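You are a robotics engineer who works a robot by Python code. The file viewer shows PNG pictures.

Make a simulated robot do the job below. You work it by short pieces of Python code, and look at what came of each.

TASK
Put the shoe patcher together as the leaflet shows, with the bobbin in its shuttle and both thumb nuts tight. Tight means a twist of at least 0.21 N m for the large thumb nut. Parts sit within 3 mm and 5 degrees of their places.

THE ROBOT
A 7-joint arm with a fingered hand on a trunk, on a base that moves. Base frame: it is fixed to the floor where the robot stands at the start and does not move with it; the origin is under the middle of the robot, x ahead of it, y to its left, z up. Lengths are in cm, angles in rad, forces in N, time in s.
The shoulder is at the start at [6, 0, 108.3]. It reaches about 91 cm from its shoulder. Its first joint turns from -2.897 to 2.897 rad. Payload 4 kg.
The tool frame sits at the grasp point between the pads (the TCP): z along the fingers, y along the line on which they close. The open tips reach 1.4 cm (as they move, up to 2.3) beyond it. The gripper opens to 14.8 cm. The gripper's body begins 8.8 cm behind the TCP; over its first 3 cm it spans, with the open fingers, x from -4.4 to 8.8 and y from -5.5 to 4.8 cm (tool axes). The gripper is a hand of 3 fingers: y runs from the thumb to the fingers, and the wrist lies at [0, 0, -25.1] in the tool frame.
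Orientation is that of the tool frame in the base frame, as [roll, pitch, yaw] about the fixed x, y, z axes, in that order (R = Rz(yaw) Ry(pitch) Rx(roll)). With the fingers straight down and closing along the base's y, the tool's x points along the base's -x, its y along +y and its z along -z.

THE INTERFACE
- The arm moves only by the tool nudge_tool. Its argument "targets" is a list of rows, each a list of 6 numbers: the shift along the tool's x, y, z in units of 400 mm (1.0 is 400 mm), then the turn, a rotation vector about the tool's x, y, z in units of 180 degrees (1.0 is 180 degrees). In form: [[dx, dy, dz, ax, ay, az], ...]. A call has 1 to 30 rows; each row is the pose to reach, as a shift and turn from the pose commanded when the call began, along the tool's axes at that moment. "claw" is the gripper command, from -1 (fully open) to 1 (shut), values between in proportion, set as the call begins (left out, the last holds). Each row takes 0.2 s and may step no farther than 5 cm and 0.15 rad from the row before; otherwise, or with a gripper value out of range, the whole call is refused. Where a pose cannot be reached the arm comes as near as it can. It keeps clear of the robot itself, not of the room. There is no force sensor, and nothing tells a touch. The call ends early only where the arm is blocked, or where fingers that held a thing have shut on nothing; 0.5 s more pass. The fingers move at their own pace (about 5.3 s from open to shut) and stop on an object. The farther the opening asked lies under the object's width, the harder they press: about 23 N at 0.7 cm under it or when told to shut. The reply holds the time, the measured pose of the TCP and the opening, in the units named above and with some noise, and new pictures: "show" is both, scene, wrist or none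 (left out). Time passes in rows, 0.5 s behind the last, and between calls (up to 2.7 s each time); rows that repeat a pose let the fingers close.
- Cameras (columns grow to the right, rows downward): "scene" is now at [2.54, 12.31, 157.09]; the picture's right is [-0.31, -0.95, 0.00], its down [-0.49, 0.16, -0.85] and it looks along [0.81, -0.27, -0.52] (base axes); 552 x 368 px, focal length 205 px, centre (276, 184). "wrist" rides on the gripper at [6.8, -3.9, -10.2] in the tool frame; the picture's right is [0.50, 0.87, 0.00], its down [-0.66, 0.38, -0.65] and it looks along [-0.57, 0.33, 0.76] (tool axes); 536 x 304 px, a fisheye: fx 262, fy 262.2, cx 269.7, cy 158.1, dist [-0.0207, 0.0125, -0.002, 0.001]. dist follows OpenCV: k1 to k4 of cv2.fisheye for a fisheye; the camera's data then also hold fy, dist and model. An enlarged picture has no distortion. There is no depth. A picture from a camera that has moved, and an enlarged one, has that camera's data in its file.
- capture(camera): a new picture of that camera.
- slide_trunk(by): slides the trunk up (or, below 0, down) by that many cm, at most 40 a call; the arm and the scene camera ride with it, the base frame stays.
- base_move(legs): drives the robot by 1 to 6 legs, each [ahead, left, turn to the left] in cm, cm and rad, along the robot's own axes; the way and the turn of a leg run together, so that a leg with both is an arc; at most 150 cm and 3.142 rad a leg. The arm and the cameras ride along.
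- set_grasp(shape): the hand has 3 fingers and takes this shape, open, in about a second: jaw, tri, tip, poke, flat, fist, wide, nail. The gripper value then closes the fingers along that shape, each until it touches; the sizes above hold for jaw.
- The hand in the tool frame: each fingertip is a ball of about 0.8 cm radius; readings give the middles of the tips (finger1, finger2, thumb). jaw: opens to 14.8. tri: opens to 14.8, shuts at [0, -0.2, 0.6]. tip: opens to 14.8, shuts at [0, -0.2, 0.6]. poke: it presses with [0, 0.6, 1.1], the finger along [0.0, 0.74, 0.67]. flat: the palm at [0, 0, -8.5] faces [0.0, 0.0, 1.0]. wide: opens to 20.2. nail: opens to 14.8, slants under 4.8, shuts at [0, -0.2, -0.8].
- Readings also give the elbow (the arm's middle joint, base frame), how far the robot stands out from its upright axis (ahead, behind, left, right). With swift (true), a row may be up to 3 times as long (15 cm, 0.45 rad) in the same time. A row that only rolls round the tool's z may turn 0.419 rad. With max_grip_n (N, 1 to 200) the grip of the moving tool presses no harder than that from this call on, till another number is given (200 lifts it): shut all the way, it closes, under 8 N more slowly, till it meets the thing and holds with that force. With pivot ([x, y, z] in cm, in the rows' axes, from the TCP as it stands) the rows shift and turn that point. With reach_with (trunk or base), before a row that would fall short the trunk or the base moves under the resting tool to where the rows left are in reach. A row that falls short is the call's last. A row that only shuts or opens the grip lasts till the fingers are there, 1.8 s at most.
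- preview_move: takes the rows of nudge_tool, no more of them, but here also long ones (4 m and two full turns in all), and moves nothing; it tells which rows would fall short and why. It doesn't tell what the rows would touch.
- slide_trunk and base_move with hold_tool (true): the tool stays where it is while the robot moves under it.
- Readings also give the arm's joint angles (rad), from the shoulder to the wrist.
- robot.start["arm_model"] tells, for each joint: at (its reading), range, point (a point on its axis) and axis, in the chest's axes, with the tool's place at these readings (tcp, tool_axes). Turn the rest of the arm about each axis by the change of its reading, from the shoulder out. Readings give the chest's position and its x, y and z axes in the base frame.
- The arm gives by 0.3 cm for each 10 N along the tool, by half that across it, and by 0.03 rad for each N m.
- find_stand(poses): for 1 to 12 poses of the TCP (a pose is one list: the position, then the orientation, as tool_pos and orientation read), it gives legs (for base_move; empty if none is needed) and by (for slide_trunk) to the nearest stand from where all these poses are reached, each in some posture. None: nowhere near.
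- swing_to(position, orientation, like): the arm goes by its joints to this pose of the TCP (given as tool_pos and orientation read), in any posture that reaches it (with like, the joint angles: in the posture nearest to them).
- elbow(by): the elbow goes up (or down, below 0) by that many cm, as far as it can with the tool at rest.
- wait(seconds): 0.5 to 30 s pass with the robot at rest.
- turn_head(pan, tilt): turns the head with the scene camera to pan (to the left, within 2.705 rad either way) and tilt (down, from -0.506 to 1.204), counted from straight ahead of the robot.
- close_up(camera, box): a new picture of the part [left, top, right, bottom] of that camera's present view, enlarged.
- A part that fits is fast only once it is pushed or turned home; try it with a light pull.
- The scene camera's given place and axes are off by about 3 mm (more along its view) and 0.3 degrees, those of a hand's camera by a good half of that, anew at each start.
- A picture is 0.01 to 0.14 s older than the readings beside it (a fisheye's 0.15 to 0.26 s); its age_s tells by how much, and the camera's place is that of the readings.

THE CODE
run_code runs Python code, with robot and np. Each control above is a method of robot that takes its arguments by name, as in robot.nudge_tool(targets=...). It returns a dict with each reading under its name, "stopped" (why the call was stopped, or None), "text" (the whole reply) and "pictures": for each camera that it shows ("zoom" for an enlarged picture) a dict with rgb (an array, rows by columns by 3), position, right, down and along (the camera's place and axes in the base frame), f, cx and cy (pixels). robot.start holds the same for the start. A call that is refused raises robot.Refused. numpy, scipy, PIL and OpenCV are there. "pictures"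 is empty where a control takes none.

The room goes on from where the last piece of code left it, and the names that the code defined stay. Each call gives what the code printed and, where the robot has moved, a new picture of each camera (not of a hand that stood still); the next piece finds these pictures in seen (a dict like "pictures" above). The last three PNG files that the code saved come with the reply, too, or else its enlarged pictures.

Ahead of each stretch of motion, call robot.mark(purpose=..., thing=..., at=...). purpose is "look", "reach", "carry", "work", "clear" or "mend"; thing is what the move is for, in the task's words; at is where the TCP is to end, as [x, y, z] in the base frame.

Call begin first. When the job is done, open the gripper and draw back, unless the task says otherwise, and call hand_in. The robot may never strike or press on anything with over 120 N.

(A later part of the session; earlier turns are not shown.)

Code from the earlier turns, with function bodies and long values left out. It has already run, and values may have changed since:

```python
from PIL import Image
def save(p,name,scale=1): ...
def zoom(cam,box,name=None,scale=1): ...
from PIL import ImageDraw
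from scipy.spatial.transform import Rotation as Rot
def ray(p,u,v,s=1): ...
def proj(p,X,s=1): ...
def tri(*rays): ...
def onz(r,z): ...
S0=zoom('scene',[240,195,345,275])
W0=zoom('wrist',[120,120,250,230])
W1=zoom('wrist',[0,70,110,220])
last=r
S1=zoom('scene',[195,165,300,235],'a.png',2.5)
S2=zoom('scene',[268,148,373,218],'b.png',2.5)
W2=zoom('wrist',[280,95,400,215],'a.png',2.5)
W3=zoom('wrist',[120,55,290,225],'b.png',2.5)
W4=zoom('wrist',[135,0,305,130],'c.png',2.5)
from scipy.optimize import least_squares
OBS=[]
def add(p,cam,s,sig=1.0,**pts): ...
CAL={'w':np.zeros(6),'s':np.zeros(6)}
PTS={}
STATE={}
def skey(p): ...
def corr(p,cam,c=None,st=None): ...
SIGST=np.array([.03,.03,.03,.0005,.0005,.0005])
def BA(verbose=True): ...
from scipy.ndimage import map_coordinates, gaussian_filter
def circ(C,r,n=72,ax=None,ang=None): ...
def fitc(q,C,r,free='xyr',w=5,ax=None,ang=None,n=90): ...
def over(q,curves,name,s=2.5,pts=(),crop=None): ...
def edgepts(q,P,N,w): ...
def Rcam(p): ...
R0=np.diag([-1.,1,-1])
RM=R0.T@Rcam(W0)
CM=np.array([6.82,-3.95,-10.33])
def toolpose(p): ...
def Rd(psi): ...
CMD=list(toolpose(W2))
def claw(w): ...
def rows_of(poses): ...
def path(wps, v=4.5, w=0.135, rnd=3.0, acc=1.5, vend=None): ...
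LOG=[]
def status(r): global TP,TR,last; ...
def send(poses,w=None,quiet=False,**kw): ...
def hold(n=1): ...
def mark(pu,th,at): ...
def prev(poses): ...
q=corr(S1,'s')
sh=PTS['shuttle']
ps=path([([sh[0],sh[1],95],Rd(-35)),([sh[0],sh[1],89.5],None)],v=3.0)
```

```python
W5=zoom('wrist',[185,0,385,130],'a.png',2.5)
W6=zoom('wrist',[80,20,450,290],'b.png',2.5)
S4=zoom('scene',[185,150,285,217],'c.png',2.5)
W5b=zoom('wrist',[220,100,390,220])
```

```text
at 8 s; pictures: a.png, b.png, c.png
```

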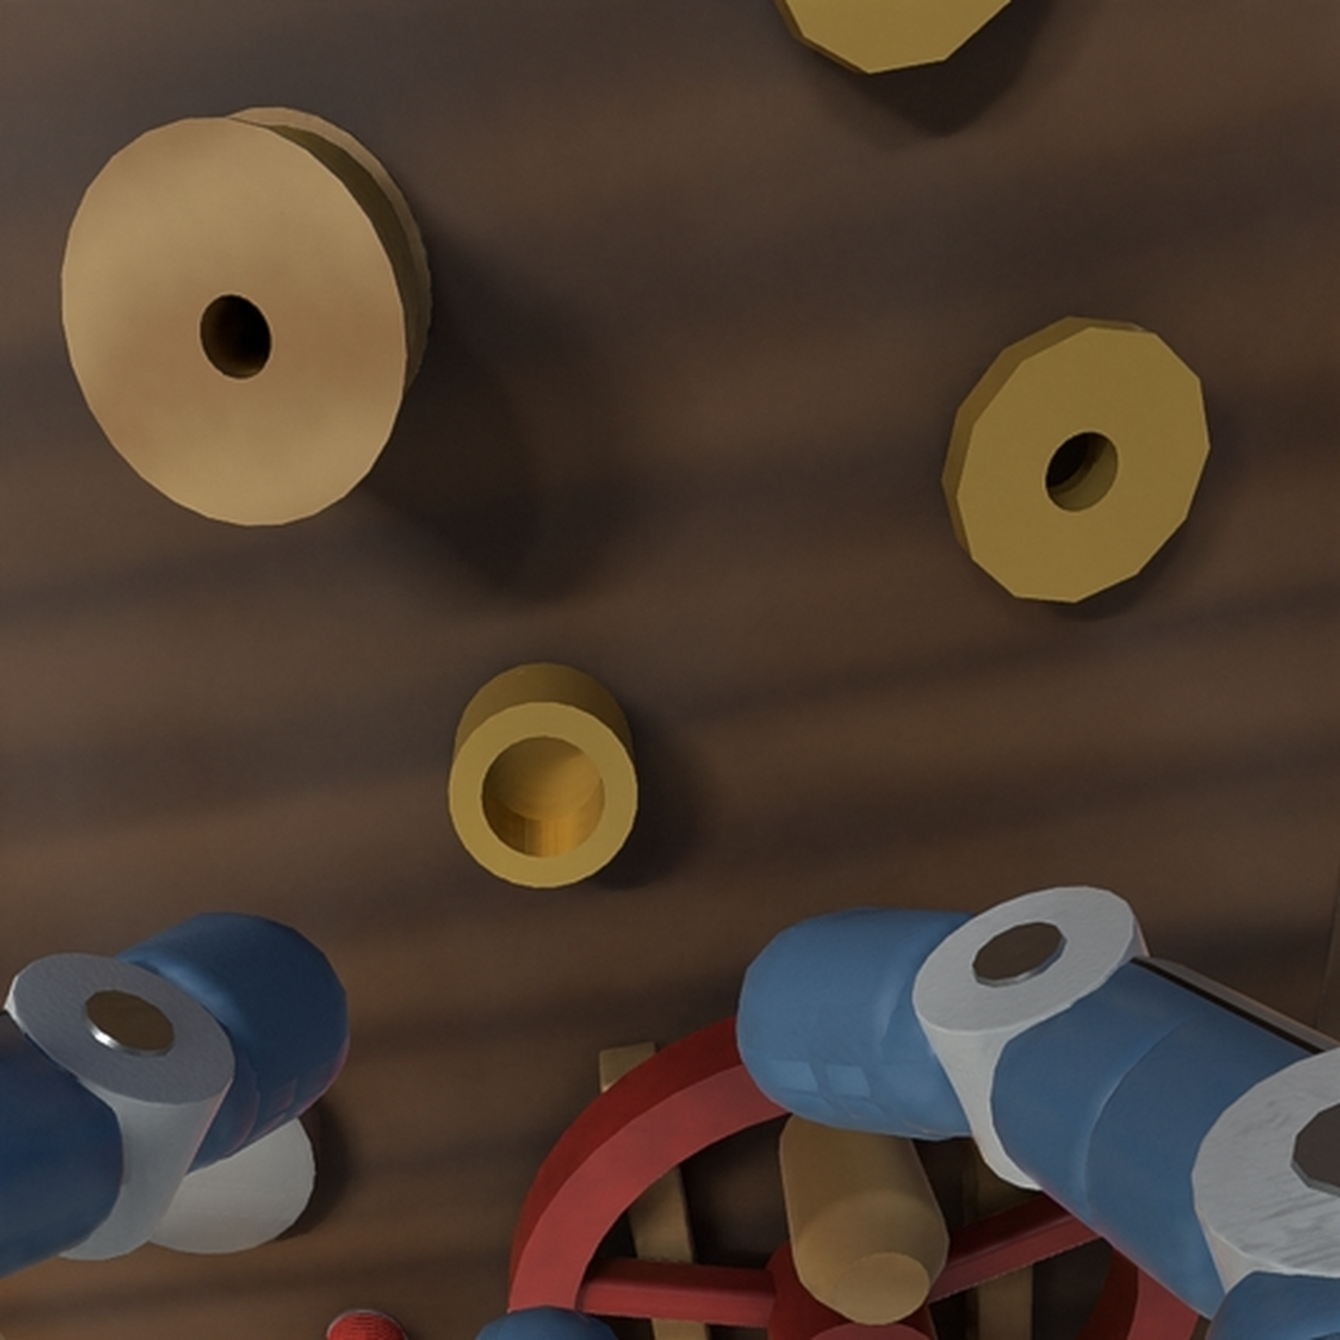

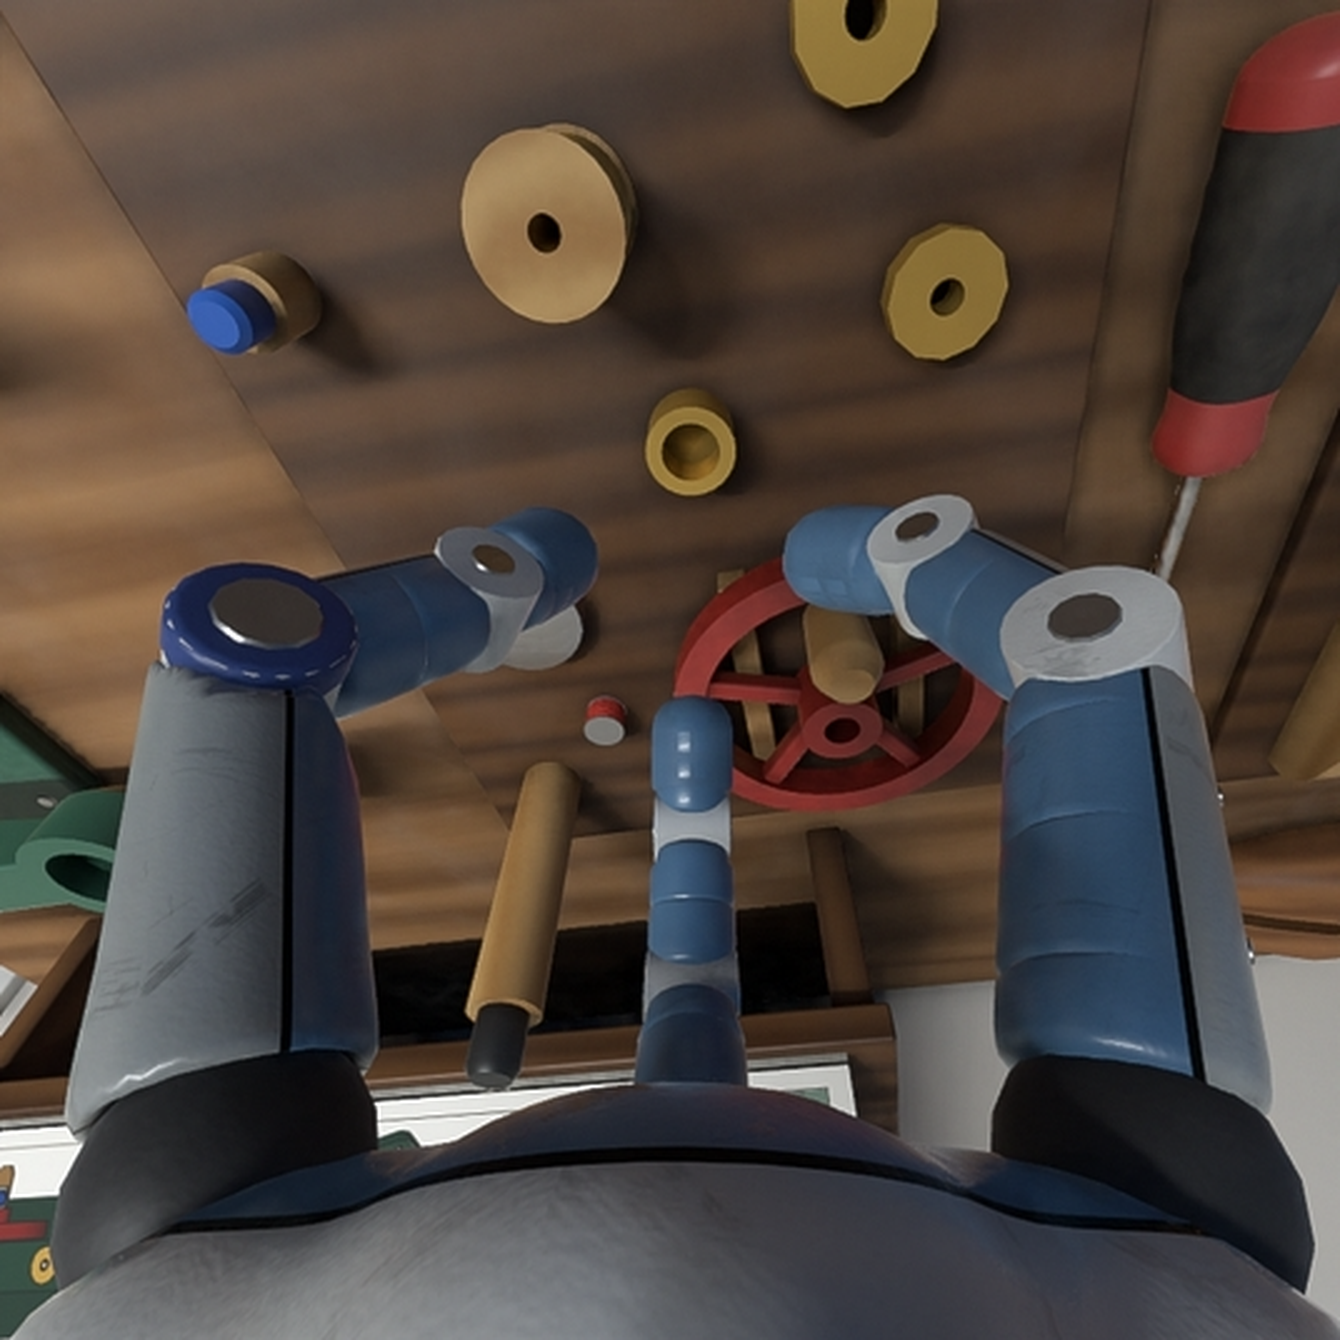

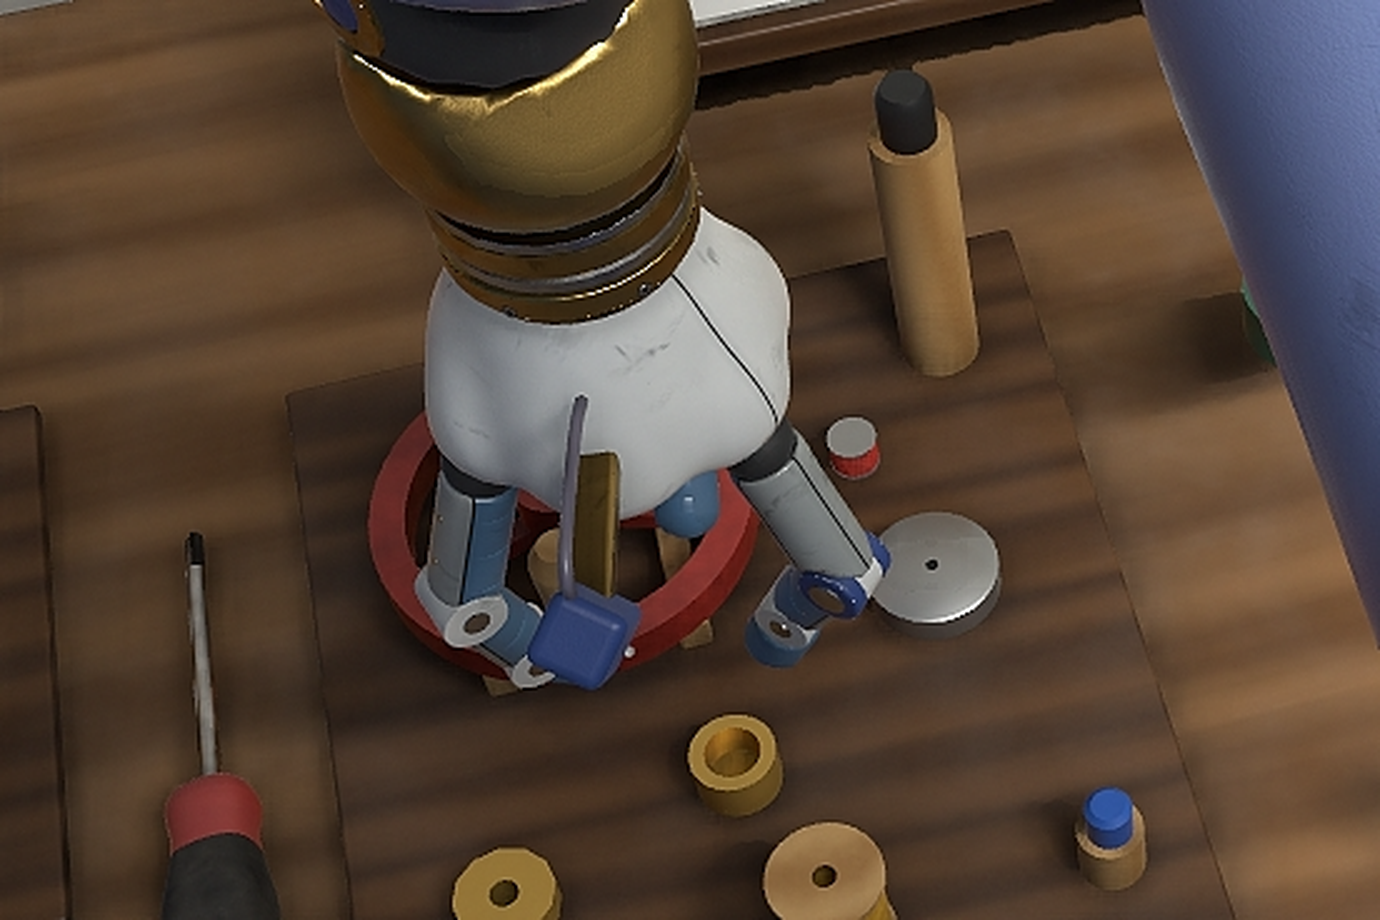

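```python
def auto(p,cam,name,r,w=4,sig=.5,ang=None,C=None,ax=None,free='xyr',show=True):
    q=corr(p,cam); C=PTS[name] if C is None else C
    uv=proj(q,C); H,Wd=q['rgb'].shape[:2]
    if not(0<uv[0]<Wd and 0<uv[1]<H): print(name,'outside'); return
    v,e,n=fitc(q,C,r,free,w=w,ang=ang,ax=ax); good=e<.3 and n>55 and abs(v[3]-r)<.05
    if show or not good: print(name,v,e,n,'' if good else 'REJECT')
    if good:
        OBS[:]=[o for o in OBS if not(o[0]==name and skey(o[1])==skey(p))]
        add(p,cam,1,sig,**{name:tuple(proj(q,v[:3]))})
    return v
RAD=dict(nutA=.425,nutB=.425,spool=.345,shuttle=1.305,cap=2.1,bobbin=.81,hub=.635,socket=1.345,holeL=.445,holeR=.445,head=.425)
for o in list(OBS):
    if o[0]=='cap': OBS.remove(o); OBS.append(('caphole',)+o[1:])
for p,c,ns in [(S0,'s','nutA nutB spool shuttle cap bobbin hub socket'),(W0,'w','nutA nutB spool shuttle cap bobbin'),(W1,'w','holeL holeR'),(S1,'s','nutA nutB spool shuttle cap bobbin hub socket'),(S2,'s','holeL holeR head'),(W2,'w','nutA nutB spool shuttle cap bobbin hub'),(W3,'w','socket'),(W4,'w','holeL holeR head')]:
    for n in ns.split(): auto(p,c,n,RAD[n],w=2.5,show=False)
for p,c,ns in [(W5,'w','nutB spool shuttle'),(W5b,'w','bobbin hub'),(S4,'s','shuttle cap bobbin nutB spool')]:
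    for n in ns.split(): auto(p,c,n,RAD[n],w=5 if c=='w' else 2.5)
add(W6,'w',2.5,pin=(215,320),needle=(490,1080)); add(S4,'s',2.5,pin=(1108,805),needle=(902,86)); add(S0,'s',2,needle=(533,43))
BA()
for a,b in [((488,558),(781,629)),((266,615),(829,598)),((1083,617),(477,622))]:
    X,e=tri(ray(corr(W6,'w'),*a,2.5),ray(corr(S4,'s'),*b,2.5)); print(TR.T@(X-TP),e)
```

```text
nutB [68.624 -8.654 80.025  0.43 ] 0.05 90 
spool [ 66.    -18.12   82.723   0.351] 0.04 90 
shuttle [ 71.902 -15.61   80.457   1.306] 0.06 90 
bobbin [ 83.306 -20.288  80.053   0.81 ] 0.05 90 
hub [ 81.65  -11.115  82.549   0.643] 0.05 90 
shuttle [ 71.992 -15.562  80.457   1.306] 0.07 90 
cap [ 77.913 -22.238  79.893   2.098] 0.06 82 
bobbin [ 83.325 -20.231  80.053   0.809] 0.06 90 
nutB [68.733 -8.615 80.025  0.423] 0.06 90 
spool [ 66.119 -18.062  82.723   0.344] 0.05 90 
calw [0.2426, -0.0178, 0.0393, -0.0013, -0.0029, 0.0016] sd [0.0942, 0.1077, 0.1268, 0.0012, 0.0011, 0.0012]
cals [-0.0576, -0.1573, -0.1402, 0.0017, -0.0032, 0.0]
pin [ 67.145 -26.178  82.162] [0.07 0.08 0.15] [1.  1.5 1.4 0.6 2.3 1.6]
scrFL [ 78.089 -47.931  79.381] [0.08 0.08 0.17] [1.2 1.1 1.  0.5]
boardFR [ 60.716 -29.803  78.585] [0.1  0.09 0.18] [1.5 0.6 0.2]
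scrFR [ 79.564 -61.71   79.441] [0.09 0.08 0.18] [1.4 0.9 0.4]
xhole [ 77.626 -57.777  87.582] [0.08 0.08 0.17] [0.1 0.4 0.3]
sppin [ 65.109 -44.025  88.995] [0.07 0.08 0.16] [0.4 0.6 0.1]
studL [ 82.486 -50.699  98.03 ] [0.08 0.07 0.16] [0.4 0.2]
topFL [ 80.176 -46.264  94.351] [0.08 0.07 0.16] [0.8 0.5 0.1]
armFR [ 65.439 -64.933  82.337] [0.07 0.09 0.18] [0.8 1.5 0.7]
armBR [ 69.348 -64.486  82.42 ] [0.07 0.09 0.18] [0.3 0.3 0.3]
shaftend [ 76.537 -57.87   87.239] [0.13 0.09 0.23] [1.4 0.8]
caphole [ 77.927 -22.117  79.992] [0.08 0.09 0.16] [1.  0.2 0.7 0.9]
nutA [ 63.194 -10.955  80.149] [0.08 0.09 0.14] [0.4 0.3 0.3 0.2]
nutB [68.655 -8.508 80.16 ] [0.09 0.09 0.15] [0.  0.4 0.4 0.3 0.6 0.3]
spool [ 66.045 -17.939  82.85 ] [0.08 0.09 0.14] [0.5 0.3 0.4 0.4 0.1 0.2]
shuttle [ 71.931 -15.442  80.562] [0.08 0.09 0.15] [0.2 0.1 0.2 0.1 0.2 0.1]
cap [ 77.935 -22.11   79.882] [0.08 0.08 0.15] [0.2 0.2 0.3 0.2 0.2]
bobbin [ 83.266 -20.102  80.173] [0.08 0.08 0.15] [0.1 0.7 0.4 0.5 0.8 0.6]
hub [ 81.604 -10.97   82.683] [0.09 0.09 0.15] [0.2 0.3 0.4 0.2]
socket [ 80.695 -34.744  87.878] [0.07 0.08 0.16] [0.5 0.8 0.5]
holeL [ 66.23  -53.981  82.395] [0.07 0.08 0.16] [0.2 0.5 0.2]
holeR [ 67.169 -62.453  82.383] [0.07 0.08 0.17] [0.1 0.2 0. ]
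head [ 64.447 -38.052  85.247] [0.07 0.08 0.15] [0.5 0.4]
needle [ 87.538 -23.431  91.57 ] [0.11 0.09 0.16] [0.3 0.1 0.3]
[ 0.914 -3.815 -1.556] [0.051, 0.051]
[ 0.901 -5.647 -4.249] [0.031, 0.031]
[ 5.24   2.142 -4.179] [0.053, 0.053]
at 8 s; pictures: none, as the robot has not moved
```

```python
sh=PTS['shuttle']
mark('reach','shuttle',[sh[0],sh[1],80.87])
r=send(path([([sh[0]+.03,sh[1]-.04,80.87],Rd(-35))],v=2.2,acc=1.0))
W7=zoom('wrist',[200,80,340,220],'a.png',2.5)
W7b=zoom('wrist',[280,130,440,270],'b.png',2.5)
S5=zoom('scene',[190,165,282,226],'c.png',2.5)
v=auto(W7,'w','shuttle',1.305,w=12); print(TR.T@(v[:3]-TP))
```

```text
t 9.6 stop None tool [ 71.92  -15.266  80.864] err [-0.04   0.217 -0.006] rot(mrad) [2.5 3.1 0.6] read [ 0.11  -0.104 -0.004] w 4.24
  tips [[2.49, 1.44, 0.63], [-2.42, 1.34, 0.61], [-0.02, -2.93, 0.64]] q [-0.236, 0.684, 0.175, 1.948, -0.216, 0.527, -0.284] trunk [-51.8, 7.2]
shuttle [ 71.611 -15.292  80.562   1.259] 0.12 90 
[ 0.237 -0.199  0.303]
at 10 s; pictures: scene, wrist, a.png, b.png, c.png
```

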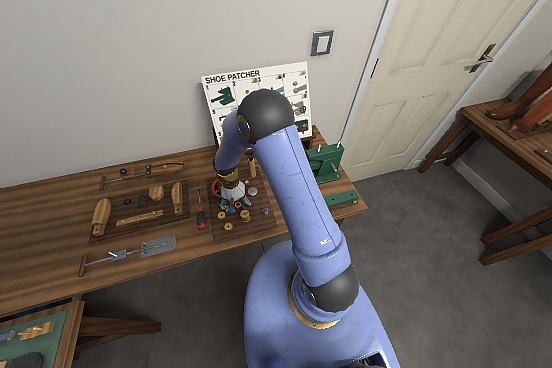

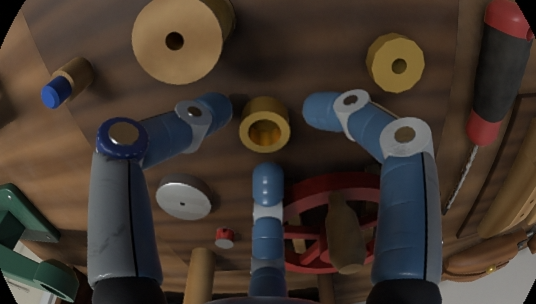

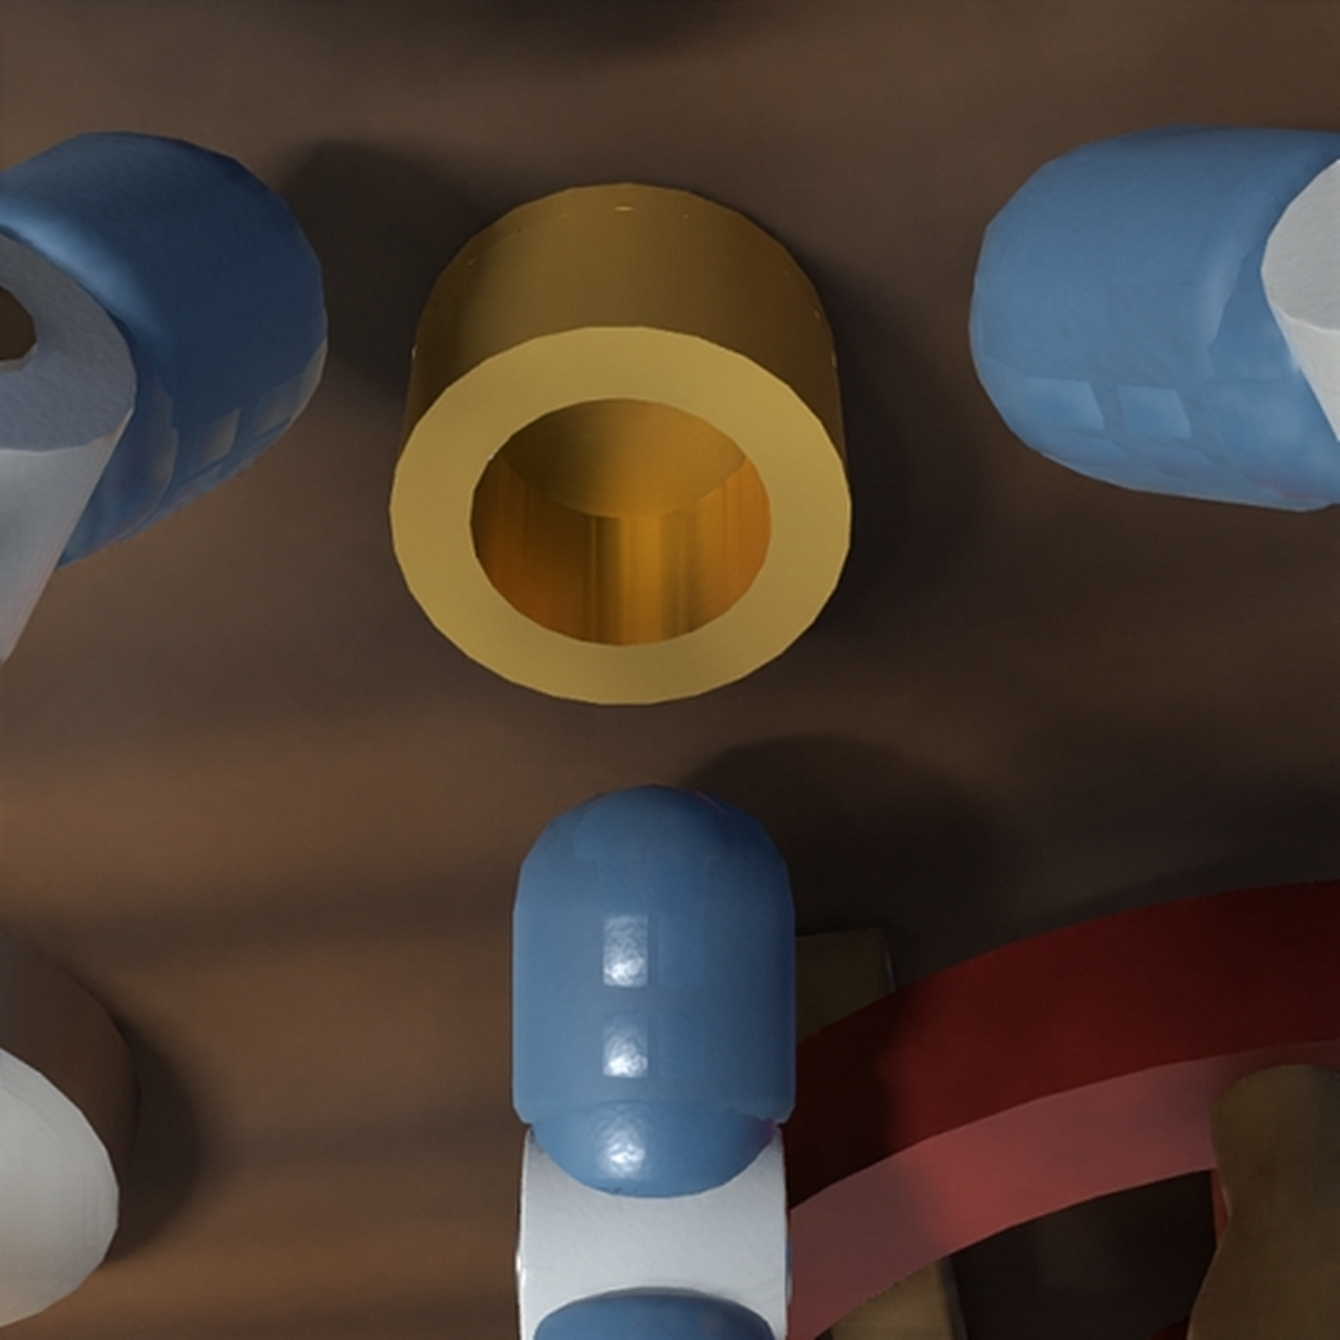

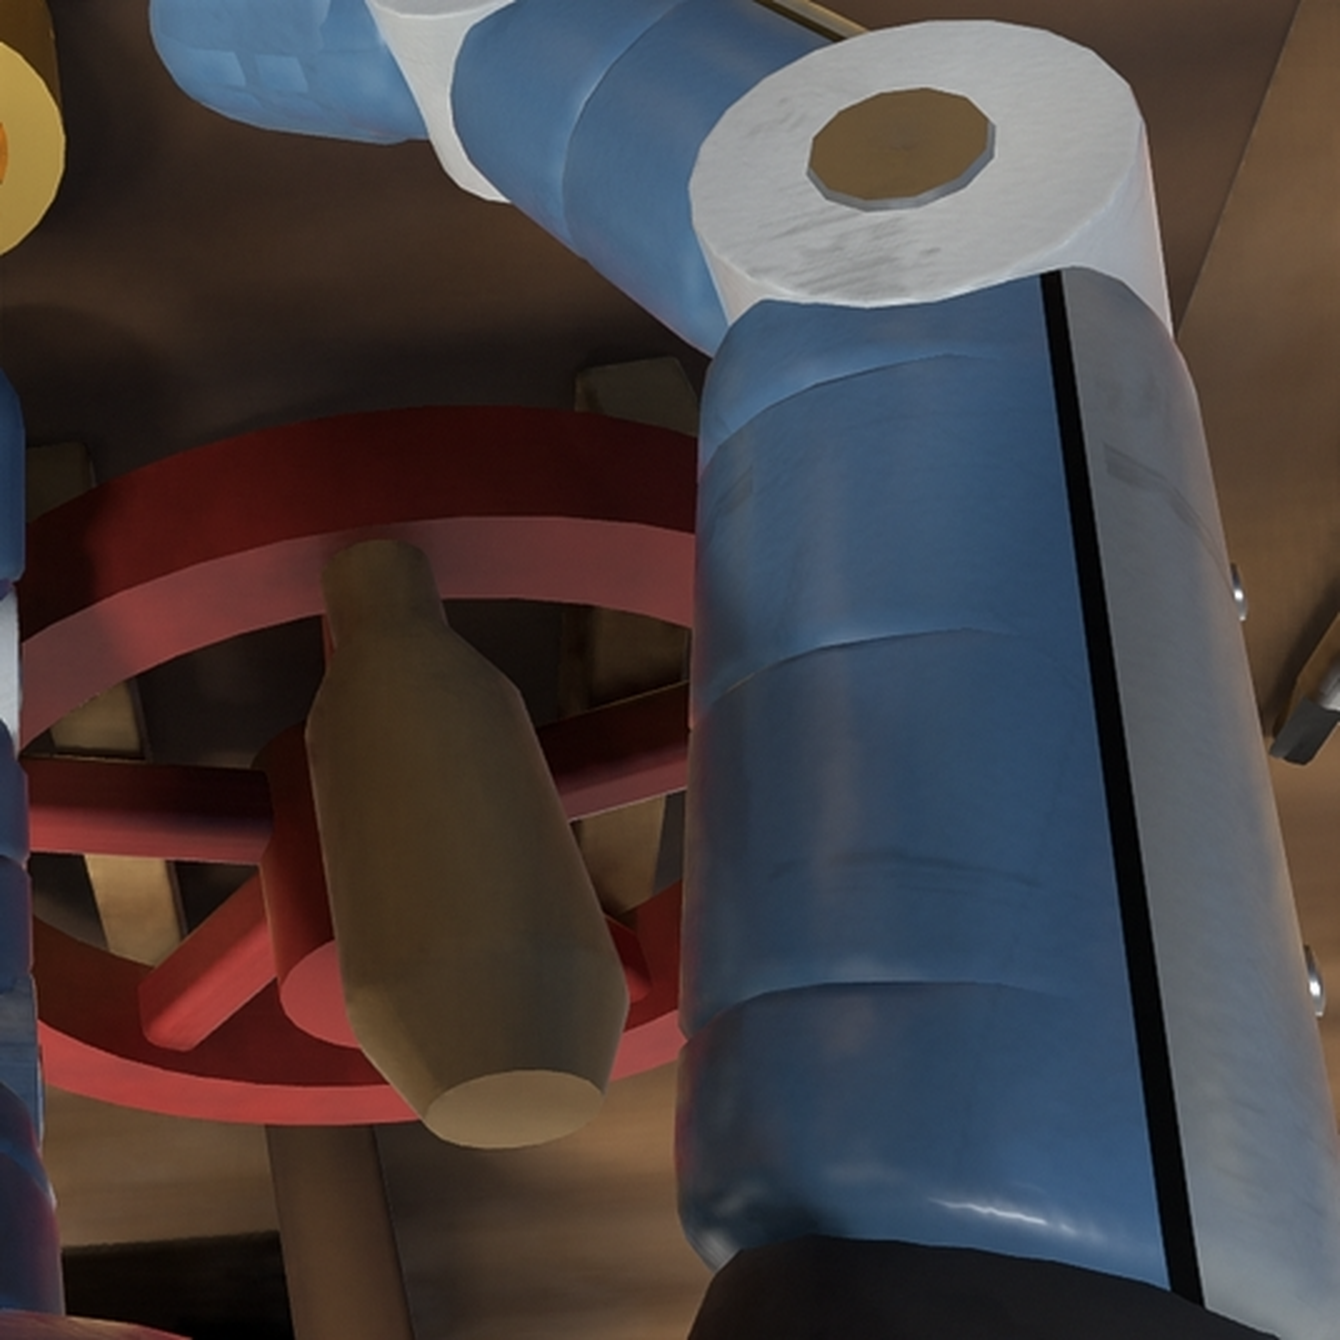

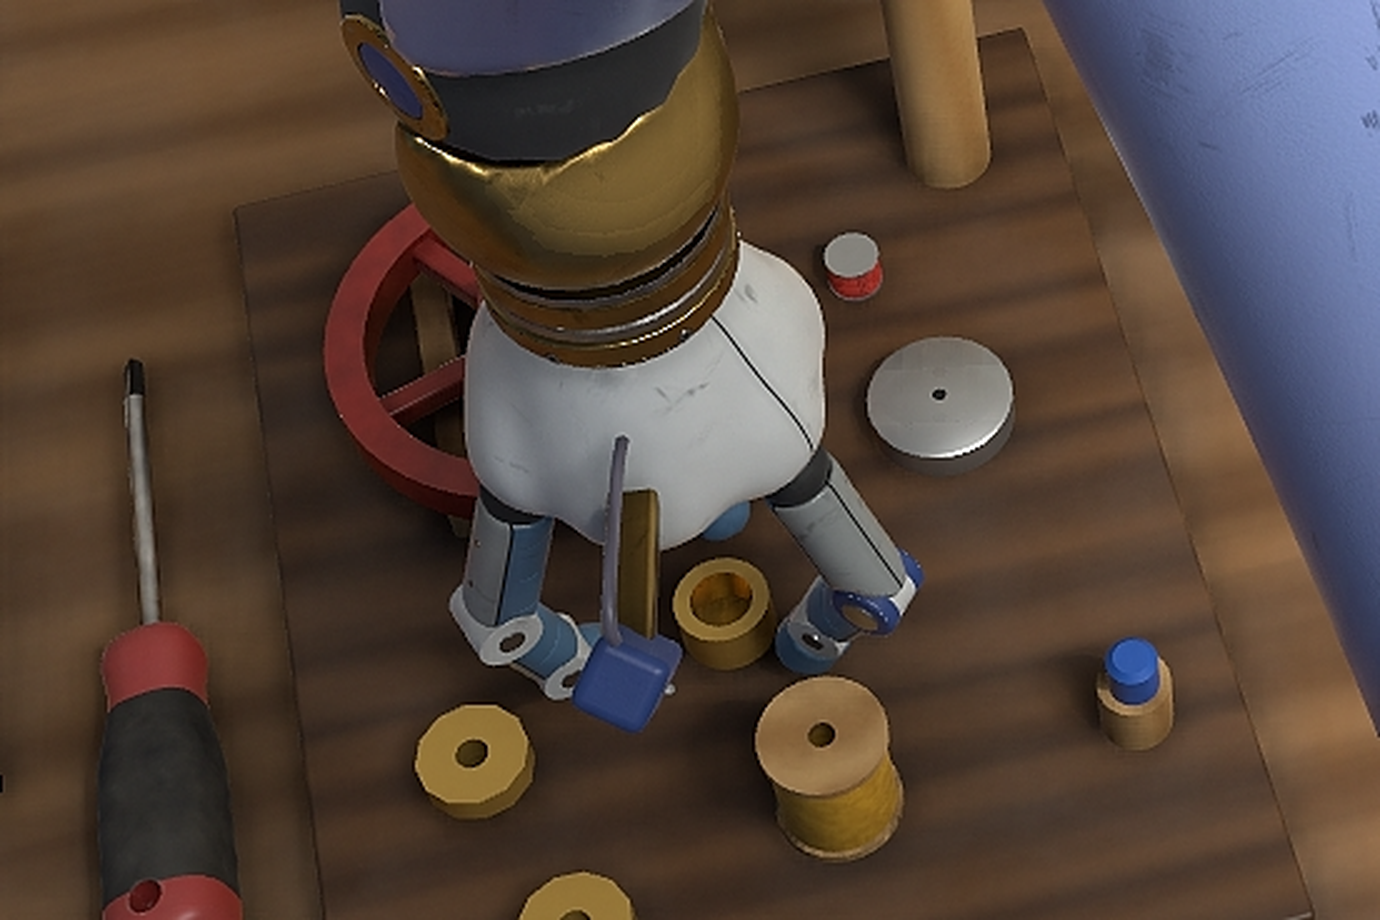

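```python
RHO={}
def auto(p,cam,name,r=None,w=4,sig=.5,ang=None,C=None,ax=None,free='xyr',show=True):
    r=RAD[name] if r is None else r
    q=corr(p,cam); C=PTS[name] if C is None else C
    uv=proj(q,C); H,Wd=q['rgb'].shape[:2]
    if not(0<uv[0]<Wd and 0<uv[1]<H): print(name,'outside'); return
    v,e,n=fitc(q,C,r,free,w=w,ang=ang,ax=ax); good=e<.3 and n>55 and abs(v[3]/r-1)<.06
    if show or not good: print(name,v,e,n,'' if good else 'REJECT')
    if good:
        OBS[:]=[o for o in OBS if not(o[0]==name and skey(o[1])==skey(p))]
        add(p,cam,1,sig,**{name:tuple(proj(q,v[:3]))})
        RHO.pop((name,skey(p)),None)
        if n>80 and ang is None and 'r' in free: RHO[(name,skey(p))]=v[3]/np.linalg.norm(v[:3]-q['position'])
    return v
def BA(verbose=True,states=False):
    names=[k for k in dict.fromkeys(o[0] for o in OBS) if len({skey(o[1]) for o in OBS if o[0]==k})>1]
    obs=[o for o in OBS if o[0] in names]
    sts=list(dict.fromkeys(skey(o[1]) for o in obs))
    X0=np.array([tri(*[ray(corr(o[1],o[2]),o[3],o[4]) for o in obs if o[0]==k])[0] for k in names])
    ni=np.array([names.index(o[0]) for o in obs]); si=np.array([sts.index(skey(o[1])) for o in obs]); ci=np.array([0 if o[2]=='w' else 1 for o in obs])
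    Rs=Rot.from_matrix([np.stack([o[1]['right'],o[1]['down'],o[1]['along']],1) for o in obs]); Ps=np.array([o[1]['position'] for o in obs])
    F=np.array([o[1]['f'] for o in obs]); UV=np.array([[o[3]-o[1]['cx'],o[4]-o[1]['cy']] for o in obs]); SG=np.array([o[5] for o in obs])*0.5
    ro=np.array([i for i,o in enumerate(obs) if (o[0],skey(o[1])) in RHO],int); rv=np.array([RHO[(obs[i][0],skey(obs[i][1]))] for i in ro])
    rn=list(dict.fromkeys(obs[i][0] for i in ro)); ri=np.array([rn.index(obs[i][0]) for i in ro],int)
    a=12+6*len(sts); b=a+3*len(names)
    def res(x):
        c=x[:12].reshape(2,6); st=x[12:a].reshape(-1,6); X=x[a:b].reshape(-1,3)
        pos=Ps+Rs.apply(c[ci,:3])+st[si,:3]; R=Rot.from_rotvec(st[si,3:])*Rs*Rot.from_rotvec(c[ci,3:])
        Y=R.inv().apply(X[ni]-pos); e=(Y[:,:2]/Y[:,2:]*F[:,None]-UV)/SG[:,None]
        er=(x[b:][ri]/np.linalg.norm(Y[ro],axis=1)-rv)*F[ro]/.15
        return np.concatenate([e.ravel(),er,c[0]/[.17,.17,.35,.003,.003,.003],c[1]/[.3,.3,.6,.005,.005,.005],(st/SIGST).ravel()])
    x0=np.concatenate([CAL['w'],CAL['s'],np.concatenate([STATE.get(k,np.zeros(6)) for k in sts]),X0.ravel(),[RAD[k] for k in rn]])
    s=least_squares(res,x0,x_scale='jac',loss='soft_l1',f_scale=2.); x=s.x
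    sd=np.sqrt(np.diag(np.linalg.inv(s.jac.T@s.jac)))
    CAL['w'],CAL['s']=x[:6],x[6:12]
    for i,k in enumerate(sts):
        STATE[k]=x[12+6*i:18+6*i]
        if states and i>=len(sts)-states: print('st',np.array(k),STATE[k][:3],(STATE[k][3:]*1000).round(1),sd[12+6*i:15+6*i].round(2))
    X=x[a:b].reshape(-1,3); sX=sd[a:b].reshape(-1,3)
    for k,rr in zip(rn,x[b:]): RAD[k]=float(rr)
    e=np.linalg.norm(res(x)[:2*len(obs)].reshape(-1,2),axis=1)
    print('cost',round(s.cost,1),'calw',np.round(x[:6],4).tolist(),'sd',np.round(sd[:6],4).tolist()); print('cals',np.round(x[6:12],4).tolist())
    for i,k in enumerate(names):
        PTS[k]=X[i]
        if verbose is True or (verbose and k in verbose): print(k,X[i],sX[i].round(2),round(RAD.get(k,0),3),e[ni==i].round(1))
def fish(p,X):
    Y=Rcam(p).T@(np.asarray(X,float)-p['position']); rr=np.hypot(Y[0],Y[1]); t=np.arctan2(rr,Y[2]); k=[-0.0207,0.0125,-0.002,0.001]
    td=t*(1+k[0]*t**2+k[1]*t**4+k[2]*t**6+k[3]*t**8); return np.array([269.7+262*td*Y[0]/rr,158.1+262.2*td*Y[1]/rr])
def wz(X,h=45,name=None,s=2.5):
    p=last['pictures'].get('wrist') or robot.capture(camera='wrist')['pictures']['wrist']
    u,v=fish(corr(p,'w'),X)
    if not(-20<u<556 and -20<v<324): print('not in view',u,v)
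    u=np.clip(u,h,536-h); v=np.clip(v,h,304-h)
    return zoom('wrist',[int(u-h),int(v-h),int(u+h),int(v+h)],name,s)
def sz(X,h=46,name=None,s=2.5):
    p=robot.capture(camera='scene')['pictures']['scene']; u,v=proj(p,X)
    return zoom('scene',[int(u-h),int(v-h*2/3),int(u+h),int(v+h*2/3)],name,s)
for p,c,ns in [(S0,'s','nutA nutB spool shuttle cap bobbin hub socket'),(W0,'w','nutA nutB spool shuttle cap bobbin'),(W1,'w','holeL holeR'),(S1,'s','nutA nutB spool shuttle cap bobbin hub socket'),(S2,'s','holeL holeR head'),(W2,'w','nutA nutB spool shuttle cap bobbin hub'),(W3,'w','socket'),(W4,'w','holeL holeR head'),(W5,'w','nutB spool shuttle'),(W5b,'w','bobbin hub'),(S4,'s','shuttle cap bobbin nutB spool'),(S5,'s','shuttle cap bobbin nutB spool')]:
    for n in ns.split(): auto(p,c,n,w=2.5,show=False)
auto(W7,'w','shuttle',w=12)
for n in 'spool nutB cap bobbin'.split(): auto(wz(PTS[n]),'w',n,w=12)
SIGST=np.array([.07,.07,.07,.001,.001,.001]); BA(states=20)
print(TR.T@(PTS['shuttle']-TP))
Image.new('RGB',(8,8)).save('a.png')
```

```text
shuttle [ 71.611 -15.292  80.562   1.259] 0.12 90 
spool [ 65.939 -17.759  82.85    0.286] 0.67 28 REJECT
nutB [68.475 -8.561 80.16   0.385] 0.35 51 REJECT
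cap [ 77.67  -21.988  79.882   2.062] 0.88 19 REJECT
bobbin [ 83.334 -20.257  80.173   1.024] 0.53 17 REJECT
st [  2.54  12.31 157.09] [-0.013  0.024  0.002] [-0.1  0.1  0.3] [0.06 0.06 0.06]
st [ 22.63 -17.27 122.77] [-0.049 -0.027  0.   ] [-0.2  0.1  0. ] [0.06 0.06 0.06]
st [ 27.52 -23.36 153.76] [ 0.013 -0.007  0.011] [ 0.1  0.2 -0.2] [0.06 0.06 0.06]
st [ 52.53 -51.08 122.83] [-0.004  0.033 -0.03 ] [ 0.4 -0.1  0.1] [0.06 0.07 0.06]
st [ 64.14 -14.85  99.83] [ 0.004  0.054 -0.12 ] [-0.   0.5 -0.2] [0.05 0.05 0.07]
st [ 27.53 -23.35 153.76] [-0.001 -0.009 -0.002] [ 0.  -0.2 -0.1] [0.06 0.06 0.06]
st [ 27.54 -23.35 153.76] [ 0.011 -0.005 -0.01 ] [-0.1 -0.   0.1] [0.06 0.06 0.06]
st [ 64.1  -14.62  91.22] [ 0.037 -0.064  0.234] [-0.2 -0.3 -0.1] [0.05 0.06 0.08]
cost 31.9 calw [0.154, 0.0101, 0.0499, 0.0007, -0.0019, 0.0007] sd [0.1208, 0.1283, 0.1868, 0.0016, 0.0015, 0.0017]
cals [-0.0362, -0.2417, -0.1, -0.0001, -0.0032, -0.0018]
pin [ 67.136 -26.217  82.048] [0.12 0.12 0.2 ] 0 [1.  1.5 1.4 0.6 2.4 1.6]
scrFL [ 78.113 -47.975  79.262] [0.12 0.11 0.22] 0 [1.3 1.1 1.  0.5]
boardFR [ 60.699 -29.858  78.485] [0.14 0.12 0.22] 0 [1.5 0.6 0.2]
scrFR [ 79.611 -61.766  79.326] [0.13 0.12 0.23] 0 [1.3 0.9 0.4]
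xhole [ 77.679 -57.823  87.479] [0.12 0.11 0.22] 0 [0.1 0.4 0.3]
sppin [ 65.131 -44.075  88.913] [0.11 0.11 0.2 ] 0 [0.4 0.6 0.1]
studL [ 82.553 -50.723  97.921] [0.12 0.11 0.21] 0 [0.4 0.3]
topFL [ 80.225 -46.29   94.242] [0.12 0.11 0.21] 0 [0.8 0.5 0.1]
armFR [ 65.479 -65.005  82.262] [0.12 0.13 0.22] 0 [0.9 1.5 0.7]
armBR [ 69.392 -64.553  82.335] [0.12 0.12 0.22] 0 [0.4 0.3 0.3]
shaftend [ 76.587 -57.919  87.138] [0.16 0.12 0.27] 0 [1.4 0.8]
caphole [ 77.917 -22.14   79.852] [0.12 0.12 0.21] 0 [0.9 0.2 0.7 0.8]
needle [ 87.565 -23.438  91.413] [0.14 0.12 0.22] 0 [0.5 0.3 0.3]
nutA [ 63.158 -10.989  80.028] [0.13 0.13 0.2 ] 0.423 [0.4 0.2 0.3 0.2]
nutB [68.621 -8.528 80.025] [0.13 0.13 0.2 ] 0.425 [0.1 0.2 0.3 0.2 0.4 0.2 0.2]
spool [ 66.025 -17.974  82.734] [0.12 0.12 0.2 ] 0.347 [0.4 0.3 0.4 0.3 0.2 0.3 0.2]
shuttle [ 71.911 -15.466  80.423] [0.12 0.12 0.2 ] 1.304 [0.3 0.2 0.2 0.1 0.1 0.1 0.2 0.1]
cap [ 77.925 -22.133  79.742] [0.12 0.12 0.2 ] 2.104 [0.2 0.1 0.4 0.3 0.2 0.1]
bobbin [ 83.258 -20.115  80.018] [0.12 0.12 0.21] 0.808 [0.1 0.6 0.3 0.3 0.6 0.4 0.3]
hub [ 81.585 -10.979  82.535] [0.13 0.12 0.21] 0.636 [0.1 0.2 0.5 0.3]
socket [ 80.717 -34.767  87.753] [0.11 0.11 0.21] 1.34 [0.6 0.8 0.6]
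holeL [ 66.254 -54.043  82.311] [0.11 0.11 0.21] 0.441 [0.2 0.5 0.2]
holeR [ 67.207 -62.52   82.303] [0.11 0.12 0.21] 0.443 [0.2 0.2 0. ]
head [ 64.454 -38.102  85.158] [0.11 0.11 0.2 ] 0.422 [0.4 0.4]
[-0.109 -0.17   0.44 ]
at 10 s; pictures: a.png
```

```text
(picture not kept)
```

```python
def drop(p): OBS[:]=[o for o in OBS if skey(o[1])!=skey(p)]
drop(W7)
def now():
    global TP,TR,WP
    WP=robot.capture(camera='wrist')['pictures']['wrist']; TP,TR=toolpose(WP)
    print('now',TP,'err',TP-CMD[0],'rot(mrad)',(Rot.from_matrix(TR@CMD[1].T).as_rotvec()*1000).round(1))
def wz(X,h=45,name=None,s=2.5):
    u,v=fish(corr(WP,'w'),X)
    if not(-20<u<556 and -20<v<324): print('not in view',u,v)
    u=np.clip(u,h,536-h); v=np.clip(v,h,304-h)
    return zoom('wrist',[int(u-h),int(v-h),int(u+h),int(v+h)],name,s)
now()
W7=zoom('wrist',[200,80,340,220],'a.png',1.5); print(W7['position'],W7['age_s'])
auto(W7,'w','shuttle',w=12)
p=wz(PTS['nutB']); over(corr(p,'w'),[circ(PTS['nutB'],.425)],'b.png',1.5); print({k:v for k,v in p.items() if k!='rgb'})
p=wz(PTS['cap']); over(corr(p,'w'),[circ(PTS['cap'],2.1)],'c.png',1.5)
```

```text
now [ 71.92  -15.266  80.864] err [-0.04   0.217 -0.006] rot(mrad) [2.5 3.1 0.6]
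[ 64.1  -14.62  91.22] 0.219
shuttle [ 71.91  -15.466  80.423   1.302] 0.13 90 
{'position': array([ 64.1 , -14.62,  91.22]), 'right': array([0.087, 0.996, 0.003]), 'down': array([ 0.755, -0.068,  0.652]), 'along': array([ 0.649, -0.055, -0.758]), 'f': 950.9, 'cx': -321.8, 'cy': 694.7, 'age_s': 0.219}
at 10 s; pictures: a.png, b.png, c.png
```

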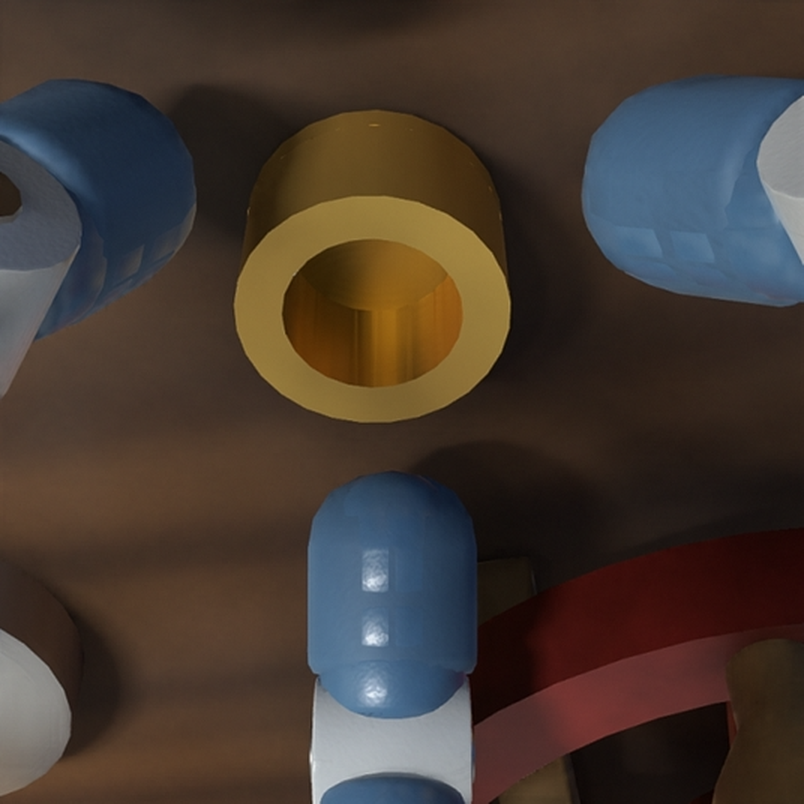

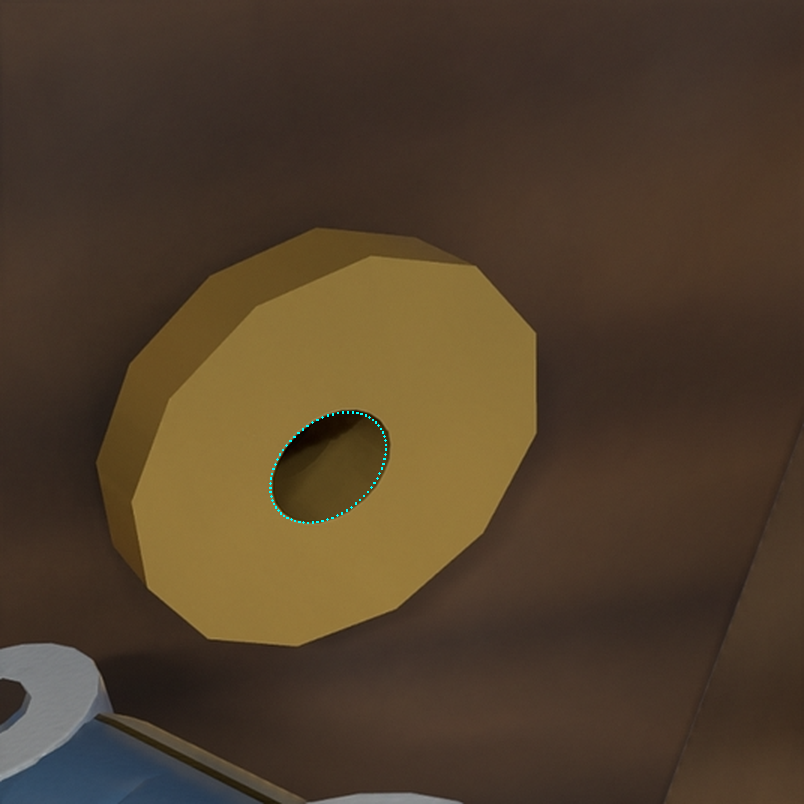

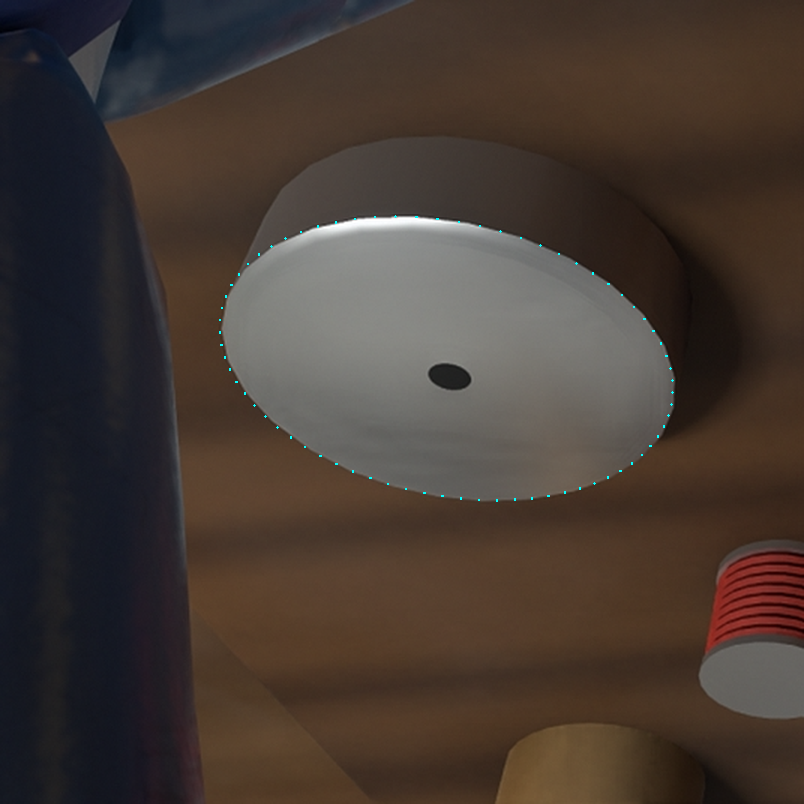

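```python
drop(W7); SIGST=np.array([.04,.04,.04,.0007,.0007,.0007]); BA(['shuttle','socket'],states=3)
mark('reach','shuttle',CMD[0])
r=send([(CMD[0]+[0,-.05,0],CMD[1])]*4,w=1.6,max_grip_n=10)
now()
W8=zoom('wrist',[210,85,326,201],'a.png',2)
v,e,n=fitc(corr(W8,'w'),PTS['shuttle'],1.304,w=14); print(v,e,n,TR.T@(v[:3]-TP))
```

```text
st [ 64.14 -14.85  99.83] [ 0.014  0.004 -0.015] [ 0.   0.3 -0.2] [0.04 0.04 0.04]
st [ 27.53 -23.35 153.76] [-0.001 -0.002  0.001] [ 0.  -0.1 -0.1] [0.04 0.04 0.04]
st [ 27.54 -23.35 153.76] [ 0.003 -0.    -0.004] [-0.  -0.   0.1] [0.04 0.04 0.04]
cost 26.4 calw [0.1996, -0.0169, 0.0404, -0.0008, -0.0028, 0.0012] sd [0.1063, 0.117, 0.1555, 0.0013, 0.0013, 0.0014]
cals [-0.0275, -0.1869, -0.1091, 0.0014, -0.0032, -0.0006]
shuttle [ 71.92  -15.484  80.56 ] [0.1  0.1  0.17] 1.304 [0.2 0.1 0.2 0.1 0.2 0.1 0.2]
socket [ 80.689 -34.774  87.882] [0.09 0.09 0.18] 1.339 [0.5 0.7 0.5]
t 10.9 stop None tool [ 72.064 -15.409  80.925] err [0.104 0.123 0.055] rot(mrad) [ 2.  -2.1  0.8] read [-0.044  0.069 -0.095] w 2.36
  tips [[1.52, 0.85, 0.52], [-1.43, 0.92, 0.46], [-0.01, -1.81, 0.55]] q [-0.234, 0.684, 0.175, 1.951, -0.216, 0.524, -0.286] trunk [-51.8, 7.2]
now [ 72.064 -15.409  80.925] err [0.104 0.123 0.055] rot(mrad) [ 2.  -2.1  0.8]
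[ 72.085 -15.313  80.56    1.299] 0.26 43 [0.039 0.09  0.365]
at 11 s; pictures: scene, wrist, a.png
```

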